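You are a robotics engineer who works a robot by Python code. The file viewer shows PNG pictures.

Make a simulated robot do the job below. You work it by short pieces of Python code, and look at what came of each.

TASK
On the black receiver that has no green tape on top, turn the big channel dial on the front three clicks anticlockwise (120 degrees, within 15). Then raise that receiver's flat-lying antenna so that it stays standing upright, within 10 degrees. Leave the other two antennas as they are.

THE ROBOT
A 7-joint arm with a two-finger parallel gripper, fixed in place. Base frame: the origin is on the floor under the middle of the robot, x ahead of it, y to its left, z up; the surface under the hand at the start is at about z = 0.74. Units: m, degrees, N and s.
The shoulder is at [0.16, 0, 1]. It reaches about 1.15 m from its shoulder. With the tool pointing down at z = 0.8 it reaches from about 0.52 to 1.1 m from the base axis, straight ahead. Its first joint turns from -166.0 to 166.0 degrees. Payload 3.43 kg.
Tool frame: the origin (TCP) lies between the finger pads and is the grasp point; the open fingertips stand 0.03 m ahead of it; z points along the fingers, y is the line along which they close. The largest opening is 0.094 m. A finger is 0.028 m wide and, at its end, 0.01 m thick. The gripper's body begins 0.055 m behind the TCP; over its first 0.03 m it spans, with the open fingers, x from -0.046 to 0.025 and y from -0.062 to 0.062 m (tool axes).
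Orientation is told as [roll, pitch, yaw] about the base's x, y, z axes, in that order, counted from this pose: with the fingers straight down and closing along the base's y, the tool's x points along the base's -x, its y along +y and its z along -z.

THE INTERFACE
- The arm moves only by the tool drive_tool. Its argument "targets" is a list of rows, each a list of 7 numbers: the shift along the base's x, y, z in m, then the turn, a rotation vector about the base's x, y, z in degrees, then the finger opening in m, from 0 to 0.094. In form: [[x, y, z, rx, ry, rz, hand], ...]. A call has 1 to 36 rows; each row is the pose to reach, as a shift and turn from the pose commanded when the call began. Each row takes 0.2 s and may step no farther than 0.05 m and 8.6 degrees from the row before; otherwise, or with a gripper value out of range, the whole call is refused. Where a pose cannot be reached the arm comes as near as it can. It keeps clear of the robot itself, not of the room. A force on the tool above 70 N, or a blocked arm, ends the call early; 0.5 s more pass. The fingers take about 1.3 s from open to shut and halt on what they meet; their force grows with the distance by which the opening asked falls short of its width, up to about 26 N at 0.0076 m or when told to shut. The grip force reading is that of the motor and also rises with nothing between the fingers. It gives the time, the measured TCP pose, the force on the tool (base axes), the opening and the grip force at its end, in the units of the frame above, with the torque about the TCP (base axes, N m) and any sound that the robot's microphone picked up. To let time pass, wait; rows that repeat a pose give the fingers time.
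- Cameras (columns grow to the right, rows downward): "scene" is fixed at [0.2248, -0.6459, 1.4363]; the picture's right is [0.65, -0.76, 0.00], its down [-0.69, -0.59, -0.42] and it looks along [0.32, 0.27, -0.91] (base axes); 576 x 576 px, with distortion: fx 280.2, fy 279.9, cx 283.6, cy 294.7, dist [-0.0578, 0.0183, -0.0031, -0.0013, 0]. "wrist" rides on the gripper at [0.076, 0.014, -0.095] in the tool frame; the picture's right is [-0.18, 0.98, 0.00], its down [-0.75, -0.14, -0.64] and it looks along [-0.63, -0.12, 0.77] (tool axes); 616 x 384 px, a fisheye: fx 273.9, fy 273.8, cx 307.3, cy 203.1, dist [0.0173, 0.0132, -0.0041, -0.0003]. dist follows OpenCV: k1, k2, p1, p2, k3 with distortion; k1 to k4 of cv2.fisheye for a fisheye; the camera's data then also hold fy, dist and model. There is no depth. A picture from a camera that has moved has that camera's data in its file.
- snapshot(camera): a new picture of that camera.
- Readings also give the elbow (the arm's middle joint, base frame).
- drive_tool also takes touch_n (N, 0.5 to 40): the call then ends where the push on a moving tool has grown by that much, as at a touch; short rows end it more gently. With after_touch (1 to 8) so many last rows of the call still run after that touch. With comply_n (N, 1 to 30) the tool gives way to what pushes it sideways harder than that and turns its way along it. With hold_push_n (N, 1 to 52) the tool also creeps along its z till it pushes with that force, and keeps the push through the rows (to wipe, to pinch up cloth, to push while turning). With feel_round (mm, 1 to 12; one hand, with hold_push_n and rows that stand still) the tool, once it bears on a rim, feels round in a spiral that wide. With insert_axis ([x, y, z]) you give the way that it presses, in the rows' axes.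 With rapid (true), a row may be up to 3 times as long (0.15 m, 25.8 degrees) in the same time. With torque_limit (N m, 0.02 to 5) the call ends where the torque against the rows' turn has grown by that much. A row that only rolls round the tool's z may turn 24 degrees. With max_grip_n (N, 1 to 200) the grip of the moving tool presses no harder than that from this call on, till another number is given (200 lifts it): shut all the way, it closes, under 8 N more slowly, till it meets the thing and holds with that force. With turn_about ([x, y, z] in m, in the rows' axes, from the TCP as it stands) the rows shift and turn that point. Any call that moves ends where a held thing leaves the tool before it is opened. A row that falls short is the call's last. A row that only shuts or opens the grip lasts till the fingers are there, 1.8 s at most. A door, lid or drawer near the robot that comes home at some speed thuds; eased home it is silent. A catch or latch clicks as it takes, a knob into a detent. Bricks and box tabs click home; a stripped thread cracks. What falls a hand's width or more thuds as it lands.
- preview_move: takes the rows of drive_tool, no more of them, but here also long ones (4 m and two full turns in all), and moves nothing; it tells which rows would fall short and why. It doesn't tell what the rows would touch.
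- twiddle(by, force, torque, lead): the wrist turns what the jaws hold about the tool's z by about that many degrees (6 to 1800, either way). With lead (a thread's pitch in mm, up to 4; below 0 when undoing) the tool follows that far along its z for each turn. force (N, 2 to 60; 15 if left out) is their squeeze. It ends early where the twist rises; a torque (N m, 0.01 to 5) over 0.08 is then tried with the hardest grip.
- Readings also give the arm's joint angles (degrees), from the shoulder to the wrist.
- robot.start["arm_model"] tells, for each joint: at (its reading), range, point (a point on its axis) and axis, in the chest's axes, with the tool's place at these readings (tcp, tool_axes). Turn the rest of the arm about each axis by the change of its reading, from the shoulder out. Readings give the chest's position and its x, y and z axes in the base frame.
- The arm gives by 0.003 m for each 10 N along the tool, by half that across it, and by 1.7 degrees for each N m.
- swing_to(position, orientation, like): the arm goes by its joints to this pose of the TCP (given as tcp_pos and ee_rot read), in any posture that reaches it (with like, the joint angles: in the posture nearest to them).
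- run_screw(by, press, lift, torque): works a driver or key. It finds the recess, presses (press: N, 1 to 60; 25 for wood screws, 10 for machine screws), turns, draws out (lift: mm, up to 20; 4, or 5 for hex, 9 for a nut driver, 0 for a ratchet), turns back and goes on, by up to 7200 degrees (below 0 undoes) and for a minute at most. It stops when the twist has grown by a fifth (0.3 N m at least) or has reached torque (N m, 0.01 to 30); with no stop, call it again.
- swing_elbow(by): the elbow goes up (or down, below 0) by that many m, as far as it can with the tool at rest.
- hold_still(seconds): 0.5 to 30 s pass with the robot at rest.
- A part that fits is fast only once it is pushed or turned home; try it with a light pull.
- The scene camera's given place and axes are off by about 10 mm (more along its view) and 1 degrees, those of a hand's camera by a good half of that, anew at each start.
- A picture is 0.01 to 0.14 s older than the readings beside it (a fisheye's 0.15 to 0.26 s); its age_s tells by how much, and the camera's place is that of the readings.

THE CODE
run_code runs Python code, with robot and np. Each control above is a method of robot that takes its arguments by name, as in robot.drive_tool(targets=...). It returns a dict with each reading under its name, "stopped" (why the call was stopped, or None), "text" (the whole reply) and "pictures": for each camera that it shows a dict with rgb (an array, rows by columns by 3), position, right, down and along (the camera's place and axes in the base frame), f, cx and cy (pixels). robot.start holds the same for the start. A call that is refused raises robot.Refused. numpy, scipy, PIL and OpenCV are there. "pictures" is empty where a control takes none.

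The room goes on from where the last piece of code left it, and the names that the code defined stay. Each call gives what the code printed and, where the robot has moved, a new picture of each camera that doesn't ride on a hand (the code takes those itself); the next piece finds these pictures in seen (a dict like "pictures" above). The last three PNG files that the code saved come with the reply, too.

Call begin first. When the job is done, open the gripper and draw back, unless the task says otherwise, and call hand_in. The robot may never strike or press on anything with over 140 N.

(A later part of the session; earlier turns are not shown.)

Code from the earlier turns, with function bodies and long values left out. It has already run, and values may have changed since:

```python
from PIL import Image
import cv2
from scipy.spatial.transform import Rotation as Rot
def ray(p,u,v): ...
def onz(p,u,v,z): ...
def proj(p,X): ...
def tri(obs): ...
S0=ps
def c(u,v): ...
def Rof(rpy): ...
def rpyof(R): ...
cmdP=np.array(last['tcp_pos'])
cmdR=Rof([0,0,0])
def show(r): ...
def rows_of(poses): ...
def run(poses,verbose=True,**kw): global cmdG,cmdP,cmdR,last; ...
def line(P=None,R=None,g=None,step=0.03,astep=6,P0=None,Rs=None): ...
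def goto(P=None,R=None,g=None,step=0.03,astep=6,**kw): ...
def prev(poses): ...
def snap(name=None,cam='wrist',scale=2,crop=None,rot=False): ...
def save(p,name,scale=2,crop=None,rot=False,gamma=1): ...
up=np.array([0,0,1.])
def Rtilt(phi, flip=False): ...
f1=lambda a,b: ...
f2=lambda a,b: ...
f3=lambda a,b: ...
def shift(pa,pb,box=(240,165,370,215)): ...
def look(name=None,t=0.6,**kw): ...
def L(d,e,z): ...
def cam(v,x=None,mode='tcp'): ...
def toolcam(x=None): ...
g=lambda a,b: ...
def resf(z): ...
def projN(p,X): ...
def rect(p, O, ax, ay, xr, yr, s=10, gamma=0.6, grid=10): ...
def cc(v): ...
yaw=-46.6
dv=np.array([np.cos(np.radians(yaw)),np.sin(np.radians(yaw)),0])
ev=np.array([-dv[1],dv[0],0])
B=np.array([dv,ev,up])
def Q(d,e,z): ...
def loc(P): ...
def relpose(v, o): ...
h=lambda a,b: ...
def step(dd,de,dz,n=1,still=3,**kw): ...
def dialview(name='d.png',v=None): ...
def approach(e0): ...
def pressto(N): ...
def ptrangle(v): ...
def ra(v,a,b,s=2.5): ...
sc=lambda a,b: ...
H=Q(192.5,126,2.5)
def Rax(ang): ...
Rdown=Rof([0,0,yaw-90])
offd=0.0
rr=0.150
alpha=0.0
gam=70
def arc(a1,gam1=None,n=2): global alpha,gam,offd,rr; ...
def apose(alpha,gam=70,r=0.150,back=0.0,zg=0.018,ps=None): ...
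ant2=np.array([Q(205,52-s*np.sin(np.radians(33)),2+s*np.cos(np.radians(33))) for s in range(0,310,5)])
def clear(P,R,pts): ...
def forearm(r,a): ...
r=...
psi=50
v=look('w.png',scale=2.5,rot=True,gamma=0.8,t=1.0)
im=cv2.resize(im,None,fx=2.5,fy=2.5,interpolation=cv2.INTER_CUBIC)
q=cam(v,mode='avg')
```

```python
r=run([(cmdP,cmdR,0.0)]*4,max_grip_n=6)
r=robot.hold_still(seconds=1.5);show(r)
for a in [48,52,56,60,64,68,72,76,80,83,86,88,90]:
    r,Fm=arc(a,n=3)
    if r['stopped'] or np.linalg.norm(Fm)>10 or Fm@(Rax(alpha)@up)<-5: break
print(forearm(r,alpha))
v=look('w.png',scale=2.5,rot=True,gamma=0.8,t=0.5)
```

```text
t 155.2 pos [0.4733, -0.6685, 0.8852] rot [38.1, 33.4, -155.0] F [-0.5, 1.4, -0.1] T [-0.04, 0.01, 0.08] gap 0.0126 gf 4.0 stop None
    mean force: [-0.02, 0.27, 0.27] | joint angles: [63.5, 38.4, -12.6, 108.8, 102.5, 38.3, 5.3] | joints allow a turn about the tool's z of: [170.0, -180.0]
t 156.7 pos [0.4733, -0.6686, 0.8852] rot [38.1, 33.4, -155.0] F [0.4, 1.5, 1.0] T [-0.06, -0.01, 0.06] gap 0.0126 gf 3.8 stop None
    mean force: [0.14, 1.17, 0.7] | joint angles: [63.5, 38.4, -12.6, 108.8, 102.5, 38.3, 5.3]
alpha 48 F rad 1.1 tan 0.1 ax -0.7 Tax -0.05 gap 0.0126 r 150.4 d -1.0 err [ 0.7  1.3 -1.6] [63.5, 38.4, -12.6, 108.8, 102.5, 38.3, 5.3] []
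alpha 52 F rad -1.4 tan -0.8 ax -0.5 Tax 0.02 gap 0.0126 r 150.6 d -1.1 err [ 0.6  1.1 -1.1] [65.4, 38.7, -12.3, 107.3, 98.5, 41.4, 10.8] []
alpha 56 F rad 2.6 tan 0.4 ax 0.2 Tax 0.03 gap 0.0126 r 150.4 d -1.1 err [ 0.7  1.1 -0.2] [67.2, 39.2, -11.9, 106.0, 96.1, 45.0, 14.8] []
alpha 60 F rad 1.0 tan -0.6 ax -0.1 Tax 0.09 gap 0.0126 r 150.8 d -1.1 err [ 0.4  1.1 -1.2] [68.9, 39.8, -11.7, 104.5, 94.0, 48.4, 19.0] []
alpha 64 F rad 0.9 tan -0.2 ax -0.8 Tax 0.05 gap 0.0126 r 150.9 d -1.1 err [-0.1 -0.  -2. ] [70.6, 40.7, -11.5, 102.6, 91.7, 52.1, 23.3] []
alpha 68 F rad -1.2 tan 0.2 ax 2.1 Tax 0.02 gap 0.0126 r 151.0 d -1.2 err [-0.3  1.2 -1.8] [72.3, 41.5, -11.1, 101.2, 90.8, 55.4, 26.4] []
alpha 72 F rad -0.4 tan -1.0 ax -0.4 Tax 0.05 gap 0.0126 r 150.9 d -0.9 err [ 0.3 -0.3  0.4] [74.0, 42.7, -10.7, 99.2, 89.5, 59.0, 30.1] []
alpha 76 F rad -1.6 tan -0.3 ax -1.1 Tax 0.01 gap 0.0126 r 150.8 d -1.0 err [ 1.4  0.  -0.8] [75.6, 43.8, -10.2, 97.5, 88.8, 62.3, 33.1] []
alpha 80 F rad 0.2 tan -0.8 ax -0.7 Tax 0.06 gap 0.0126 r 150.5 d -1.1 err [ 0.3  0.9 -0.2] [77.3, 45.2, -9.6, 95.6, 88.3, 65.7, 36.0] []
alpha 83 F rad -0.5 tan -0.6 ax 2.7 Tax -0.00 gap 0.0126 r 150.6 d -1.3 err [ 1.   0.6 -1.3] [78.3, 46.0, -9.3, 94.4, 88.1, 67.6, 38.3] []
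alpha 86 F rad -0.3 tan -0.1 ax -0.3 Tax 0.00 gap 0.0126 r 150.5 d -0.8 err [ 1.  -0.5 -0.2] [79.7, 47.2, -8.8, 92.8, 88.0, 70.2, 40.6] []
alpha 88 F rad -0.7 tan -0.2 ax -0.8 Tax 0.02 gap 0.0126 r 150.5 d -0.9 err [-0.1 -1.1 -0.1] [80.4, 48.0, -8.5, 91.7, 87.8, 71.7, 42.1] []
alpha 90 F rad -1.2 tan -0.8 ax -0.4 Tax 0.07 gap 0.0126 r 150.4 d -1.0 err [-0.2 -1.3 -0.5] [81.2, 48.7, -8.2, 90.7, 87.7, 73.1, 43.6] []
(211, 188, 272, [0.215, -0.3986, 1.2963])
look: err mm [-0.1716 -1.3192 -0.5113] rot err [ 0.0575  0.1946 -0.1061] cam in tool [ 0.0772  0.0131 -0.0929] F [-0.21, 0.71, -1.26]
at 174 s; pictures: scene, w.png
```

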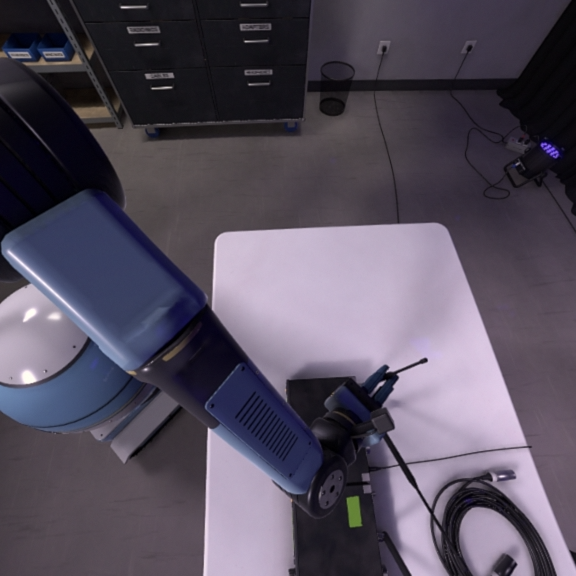

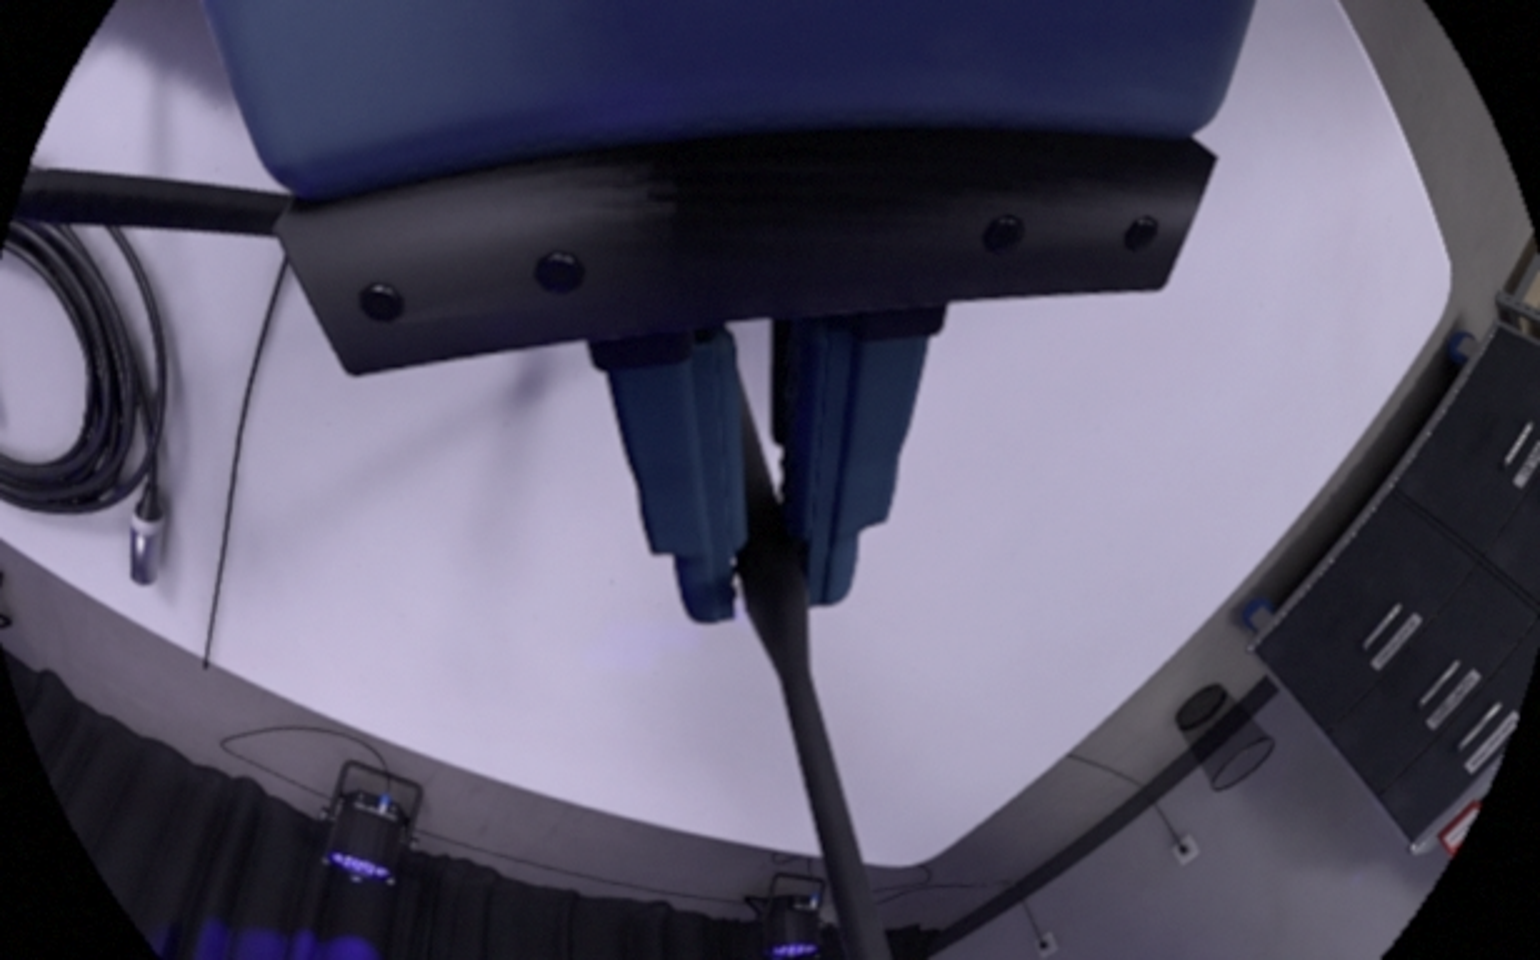

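```python
r=run([(cmdP,cmdR,0.04)]*4,verbose=False)
P1=cmdP-0.04*cmdR[:,2];P2=P1-0.10*dv
print(clear(P1,cmdR,ant2),clear(P2,cmdR,ant2))
goto(P1,step=0.008)
goto(P2,step=0.02)
goto(Q(-20,126,170),Rtilt(25),g=0.094,step=0.02,astep=4)
vf=look('w.png',scale=2.5,rot=True,gamma=0.8,t=1.0)
```

```text
[ 69. 138.] [162. 209.]
t 177.3 pos [0.3559, -0.7376, 0.934] rot [-0.1, 69.7, 173.2] F [0.4, -0.4, -0.1] T [0.03, 0.01, 0.03] gap 0.0395 gf 0.0 stop None
    joint angles: [83.4, 47.1, -9.1, 92.1, 85.8, 75.5, 43.4] | joints allow a turn about the tool's z of: [120.0, -210.0]
t 178.9 pos [0.2888, -0.6656, 0.9331] rot [-0.2, 69.7, 173.4] F [0.3, 1.1, -0.3] T [-0.03, 0.0, 0.02] gap 0.0395 gf 0.0 stop None
    joint angles: [87.4, 41.8, -11.0, 104.3, 83.4, 78.8, 35.3] | joints allow a turn about the tool's z of: [130.0, -210.0]
t 186.5 pos [0.2685, -0.5976, 0.9312] rot [8.8, -21.0, -57.7] F [0.0, 0.5, -0.1] T [0.02, -0.03, -0.02] gap 0.0933 gf 0.1 stop None
    joint angles: [78.0, 24.3, -9.3, 116.8, 43.3, 32.1, -65.8] | joints allow a turn about the tool's z of: [260.0, -200.0]
t 187.5 pos [0.2663, -0.5913, 0.9308] rot [0.3, -25.1, -46.9] F [-0.7, 0.0, 1.1] T [-0.02, -0.01, 0.03] gap 0.0933 gf 0.0 stop None
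    joint angles: [81.2, 22.4, -4.6, 120.4, 46.5, 24.1, -79.1] | joints allow a turn about the tool's z of: [270.0, -200.0]
look: err mm [ 0.9936  0.7581 -0.    ] rot err [ 0.1863 -0.198  -0.1732] cam in tool [ 0.075   0.0136 -0.0956] F [0.1, 0.01, -0.11]
at 188 s; pictures: scene, w.png
```

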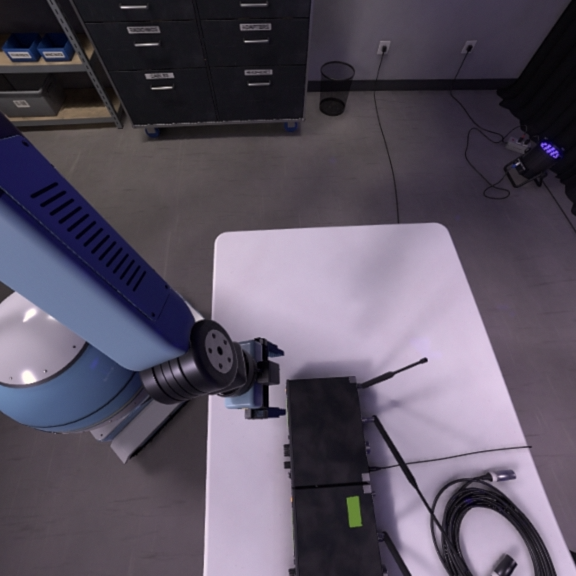

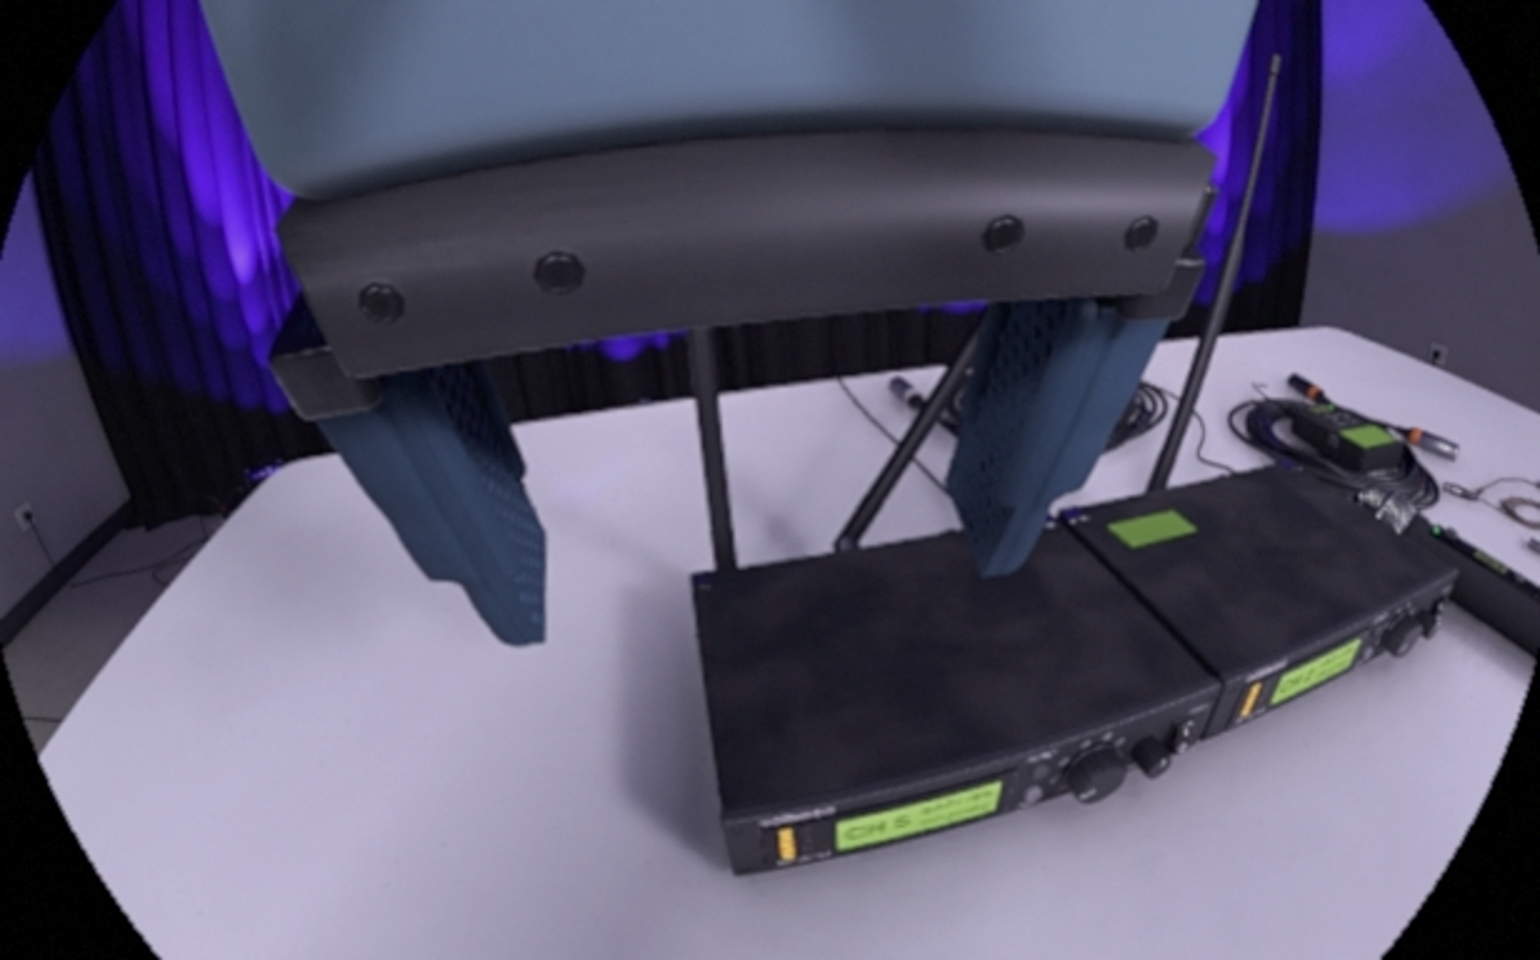

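```python
a=rect(cam(vf,mode='avg'),H,-ev,up,(-60,160),(0,320),s=3,gamma=0.7)
goto(Q(-130,200,260),Rtilt(10),step=0.02,astep=4)
goto(np.array([0.33,-0.38,1.09]),Rof([0,0,yaw]),step=0.03)
r=robot.hold_still(seconds=10);show(r)
S1=robot.snapshot(camera='scene')['pictures']['scene']
b=rect(S1,H,-ev,up,(-60,160),(0,320),s=3,gamma=0.8)
Image.fromarray(np.hstack([a,b])).save('m.png')
Image.fromarray(np.hstack([S0['rgb'][250:576,250:556],S1['rgb'][250:576,250:556]])).resize((1530,815),Image.BICUBIC).save('cmp.png')
vE=look('w.png',scale=2.5,rot=True,gamma=0.8)
```

```text
t 190.6 pos [0.2433, -0.4607, 1.0209] rot [-0.4, -10.4, -46.9] F [-0.2, 0.0, 0.1] T [-0.02, 0.02, -0.01] gap 0.0933 gf 0.0 stop None
    joint angles: [63.8, 5.1, -19.3, 128.1, 12.0, 39.1, -44.8] | joints allow a turn about the tool's z of: [220.0, -130.0]
t 192.2 pos [0.3323, -0.3786, 1.091] rot [-0.3, -0.1, -47.0] F [-0.4, 0.2, -1.1] T [-0.02, -0.04, -0.02] gap 0.0933 gf 0.1 stop None
    joint angles: [53.2, -2.7, -12.0, 125.3, -0.9, 57.1, -17.7] | joints allow a turn about the tool's z of: [190.0, -150.0]
t 202.2 pos [0.3321, -0.3789, 1.0909] rot [-0.2, -0.1, -47.0] F [-0.1, 0.0, -0.7] T [0.0, 0.03, -0.01] gap 0.0933 gf 0.1 stop None
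    mean force: [-0.06, 0.04, 0.0] | joint angles: [53.2, -2.6, -12.0, 125.3, -0.8, 57.1, -17.8]
look: err mm [0.6437 2.2816 0.9   ] rot err [-0.2098  0.0773 -0.4002] cam in tool [ 0.0759  0.0158 -0.0936] F [0.37, 0.55, -0.36]
at 203 s; pictures: scene, m.png, cmp.png, w.png
```

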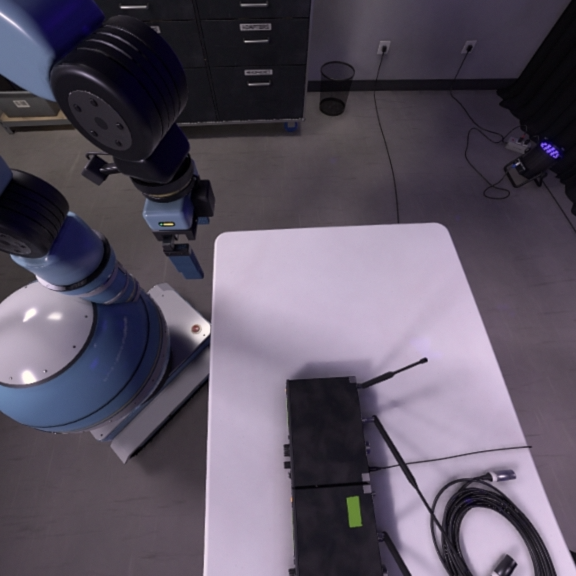

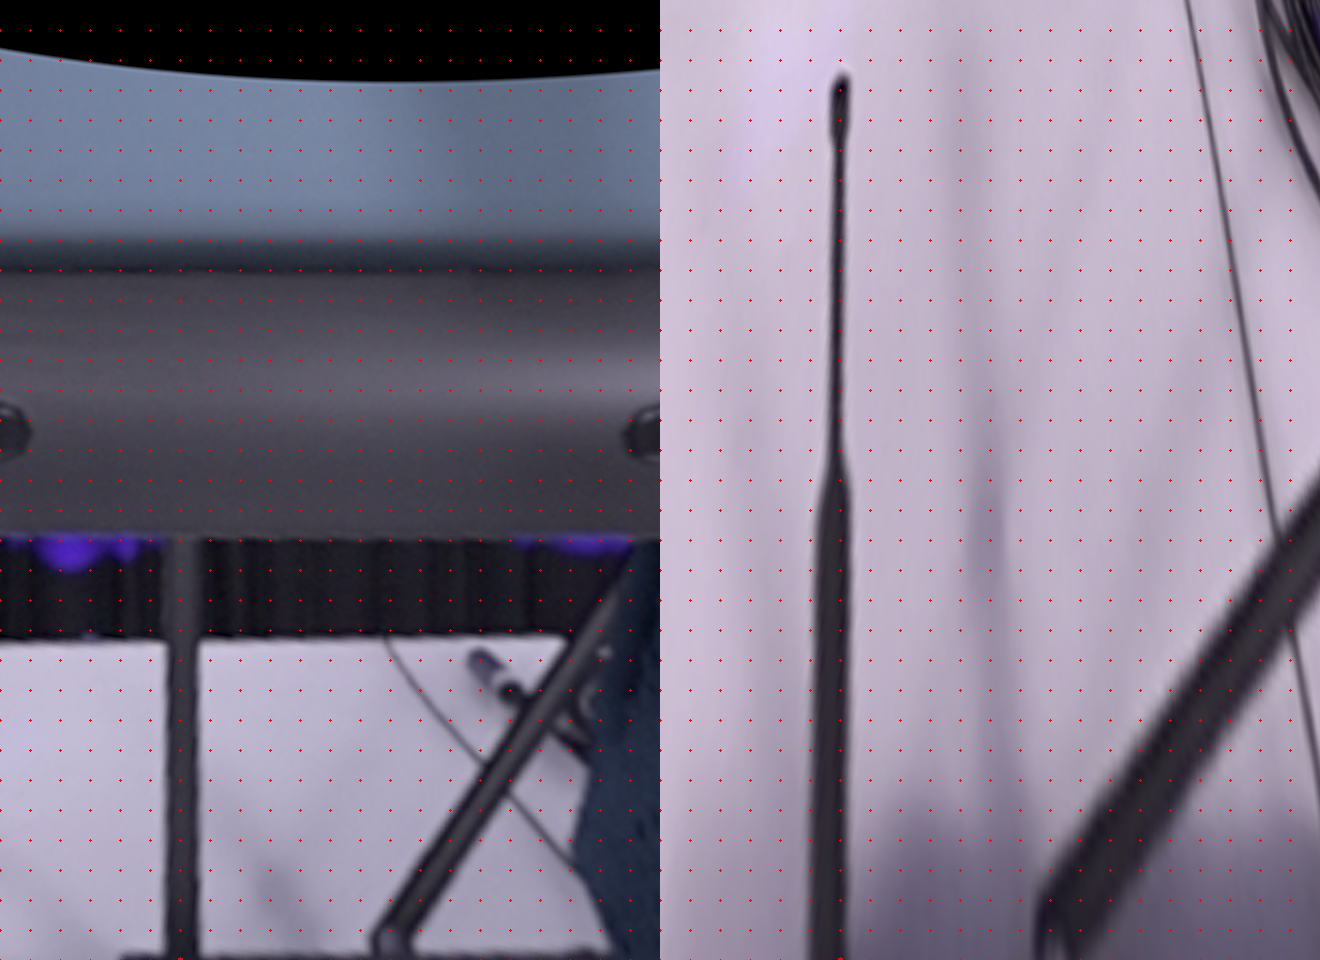

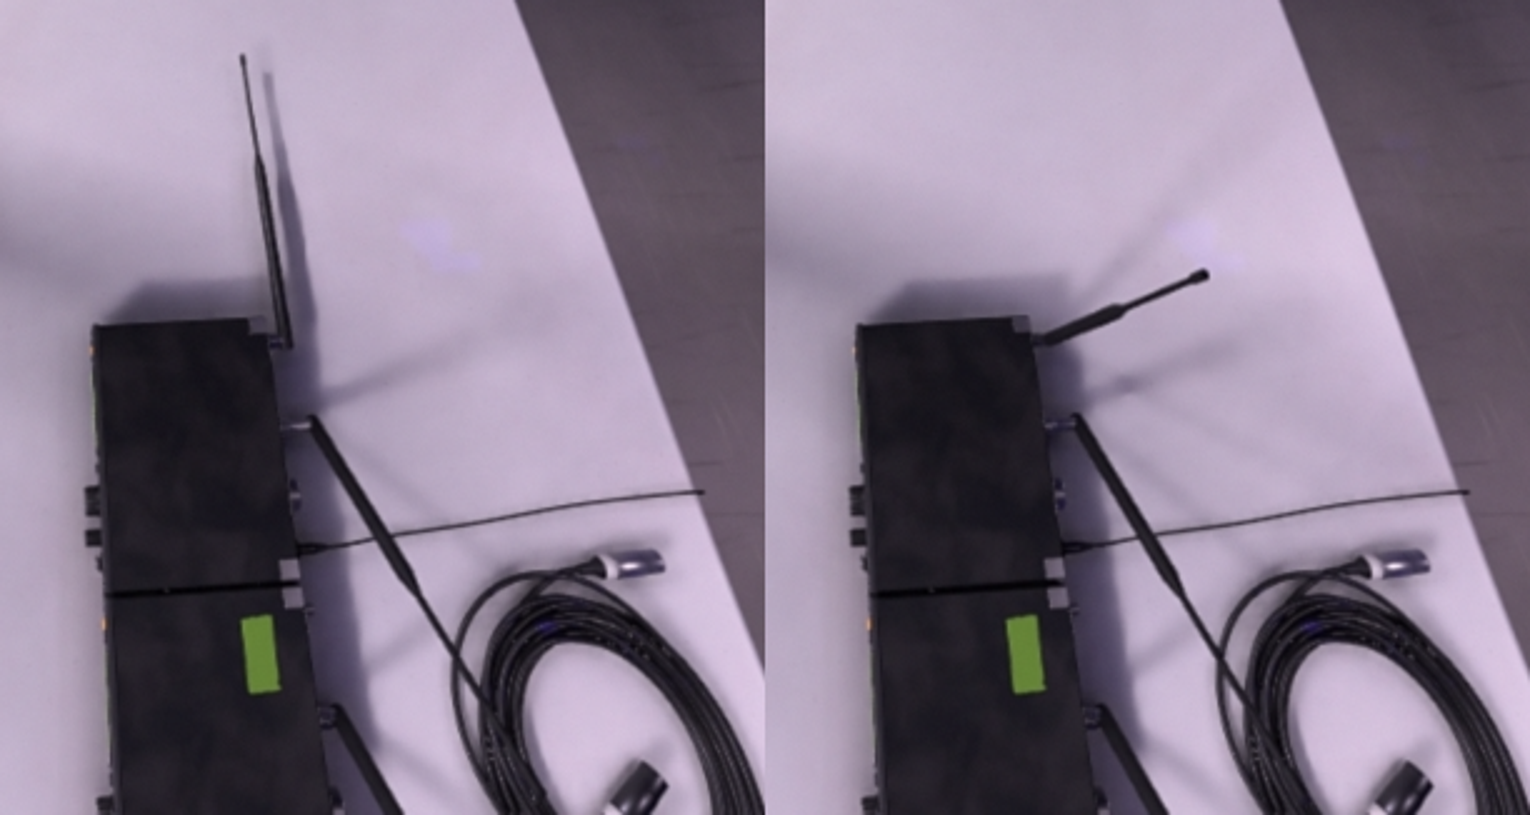

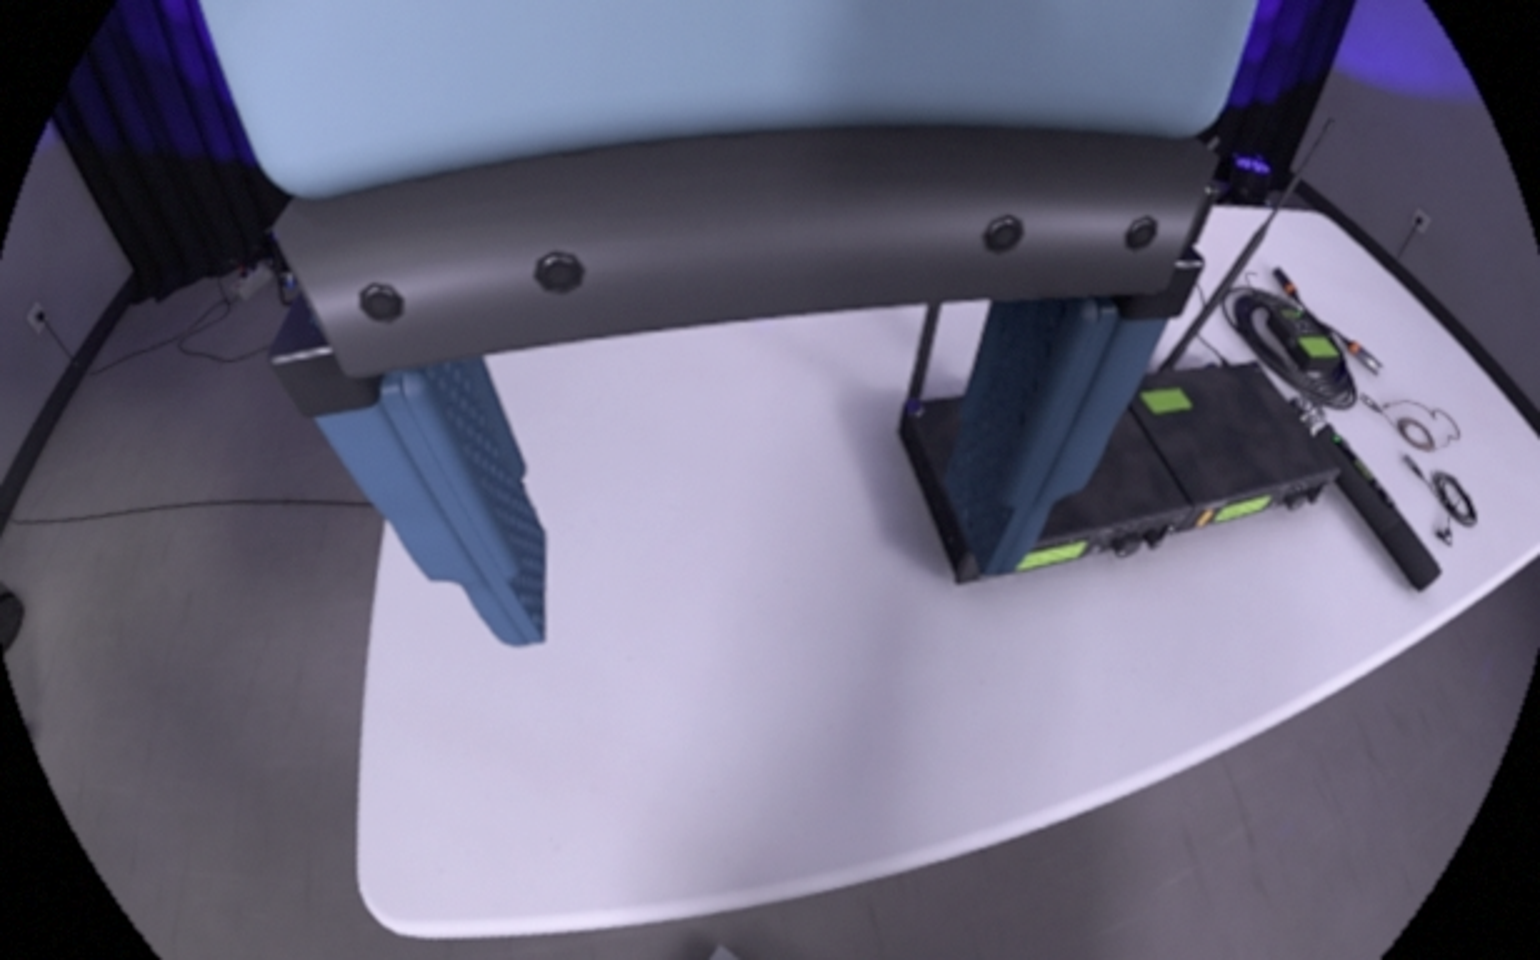

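Request:
hand_in()

```text
Handed in.
```

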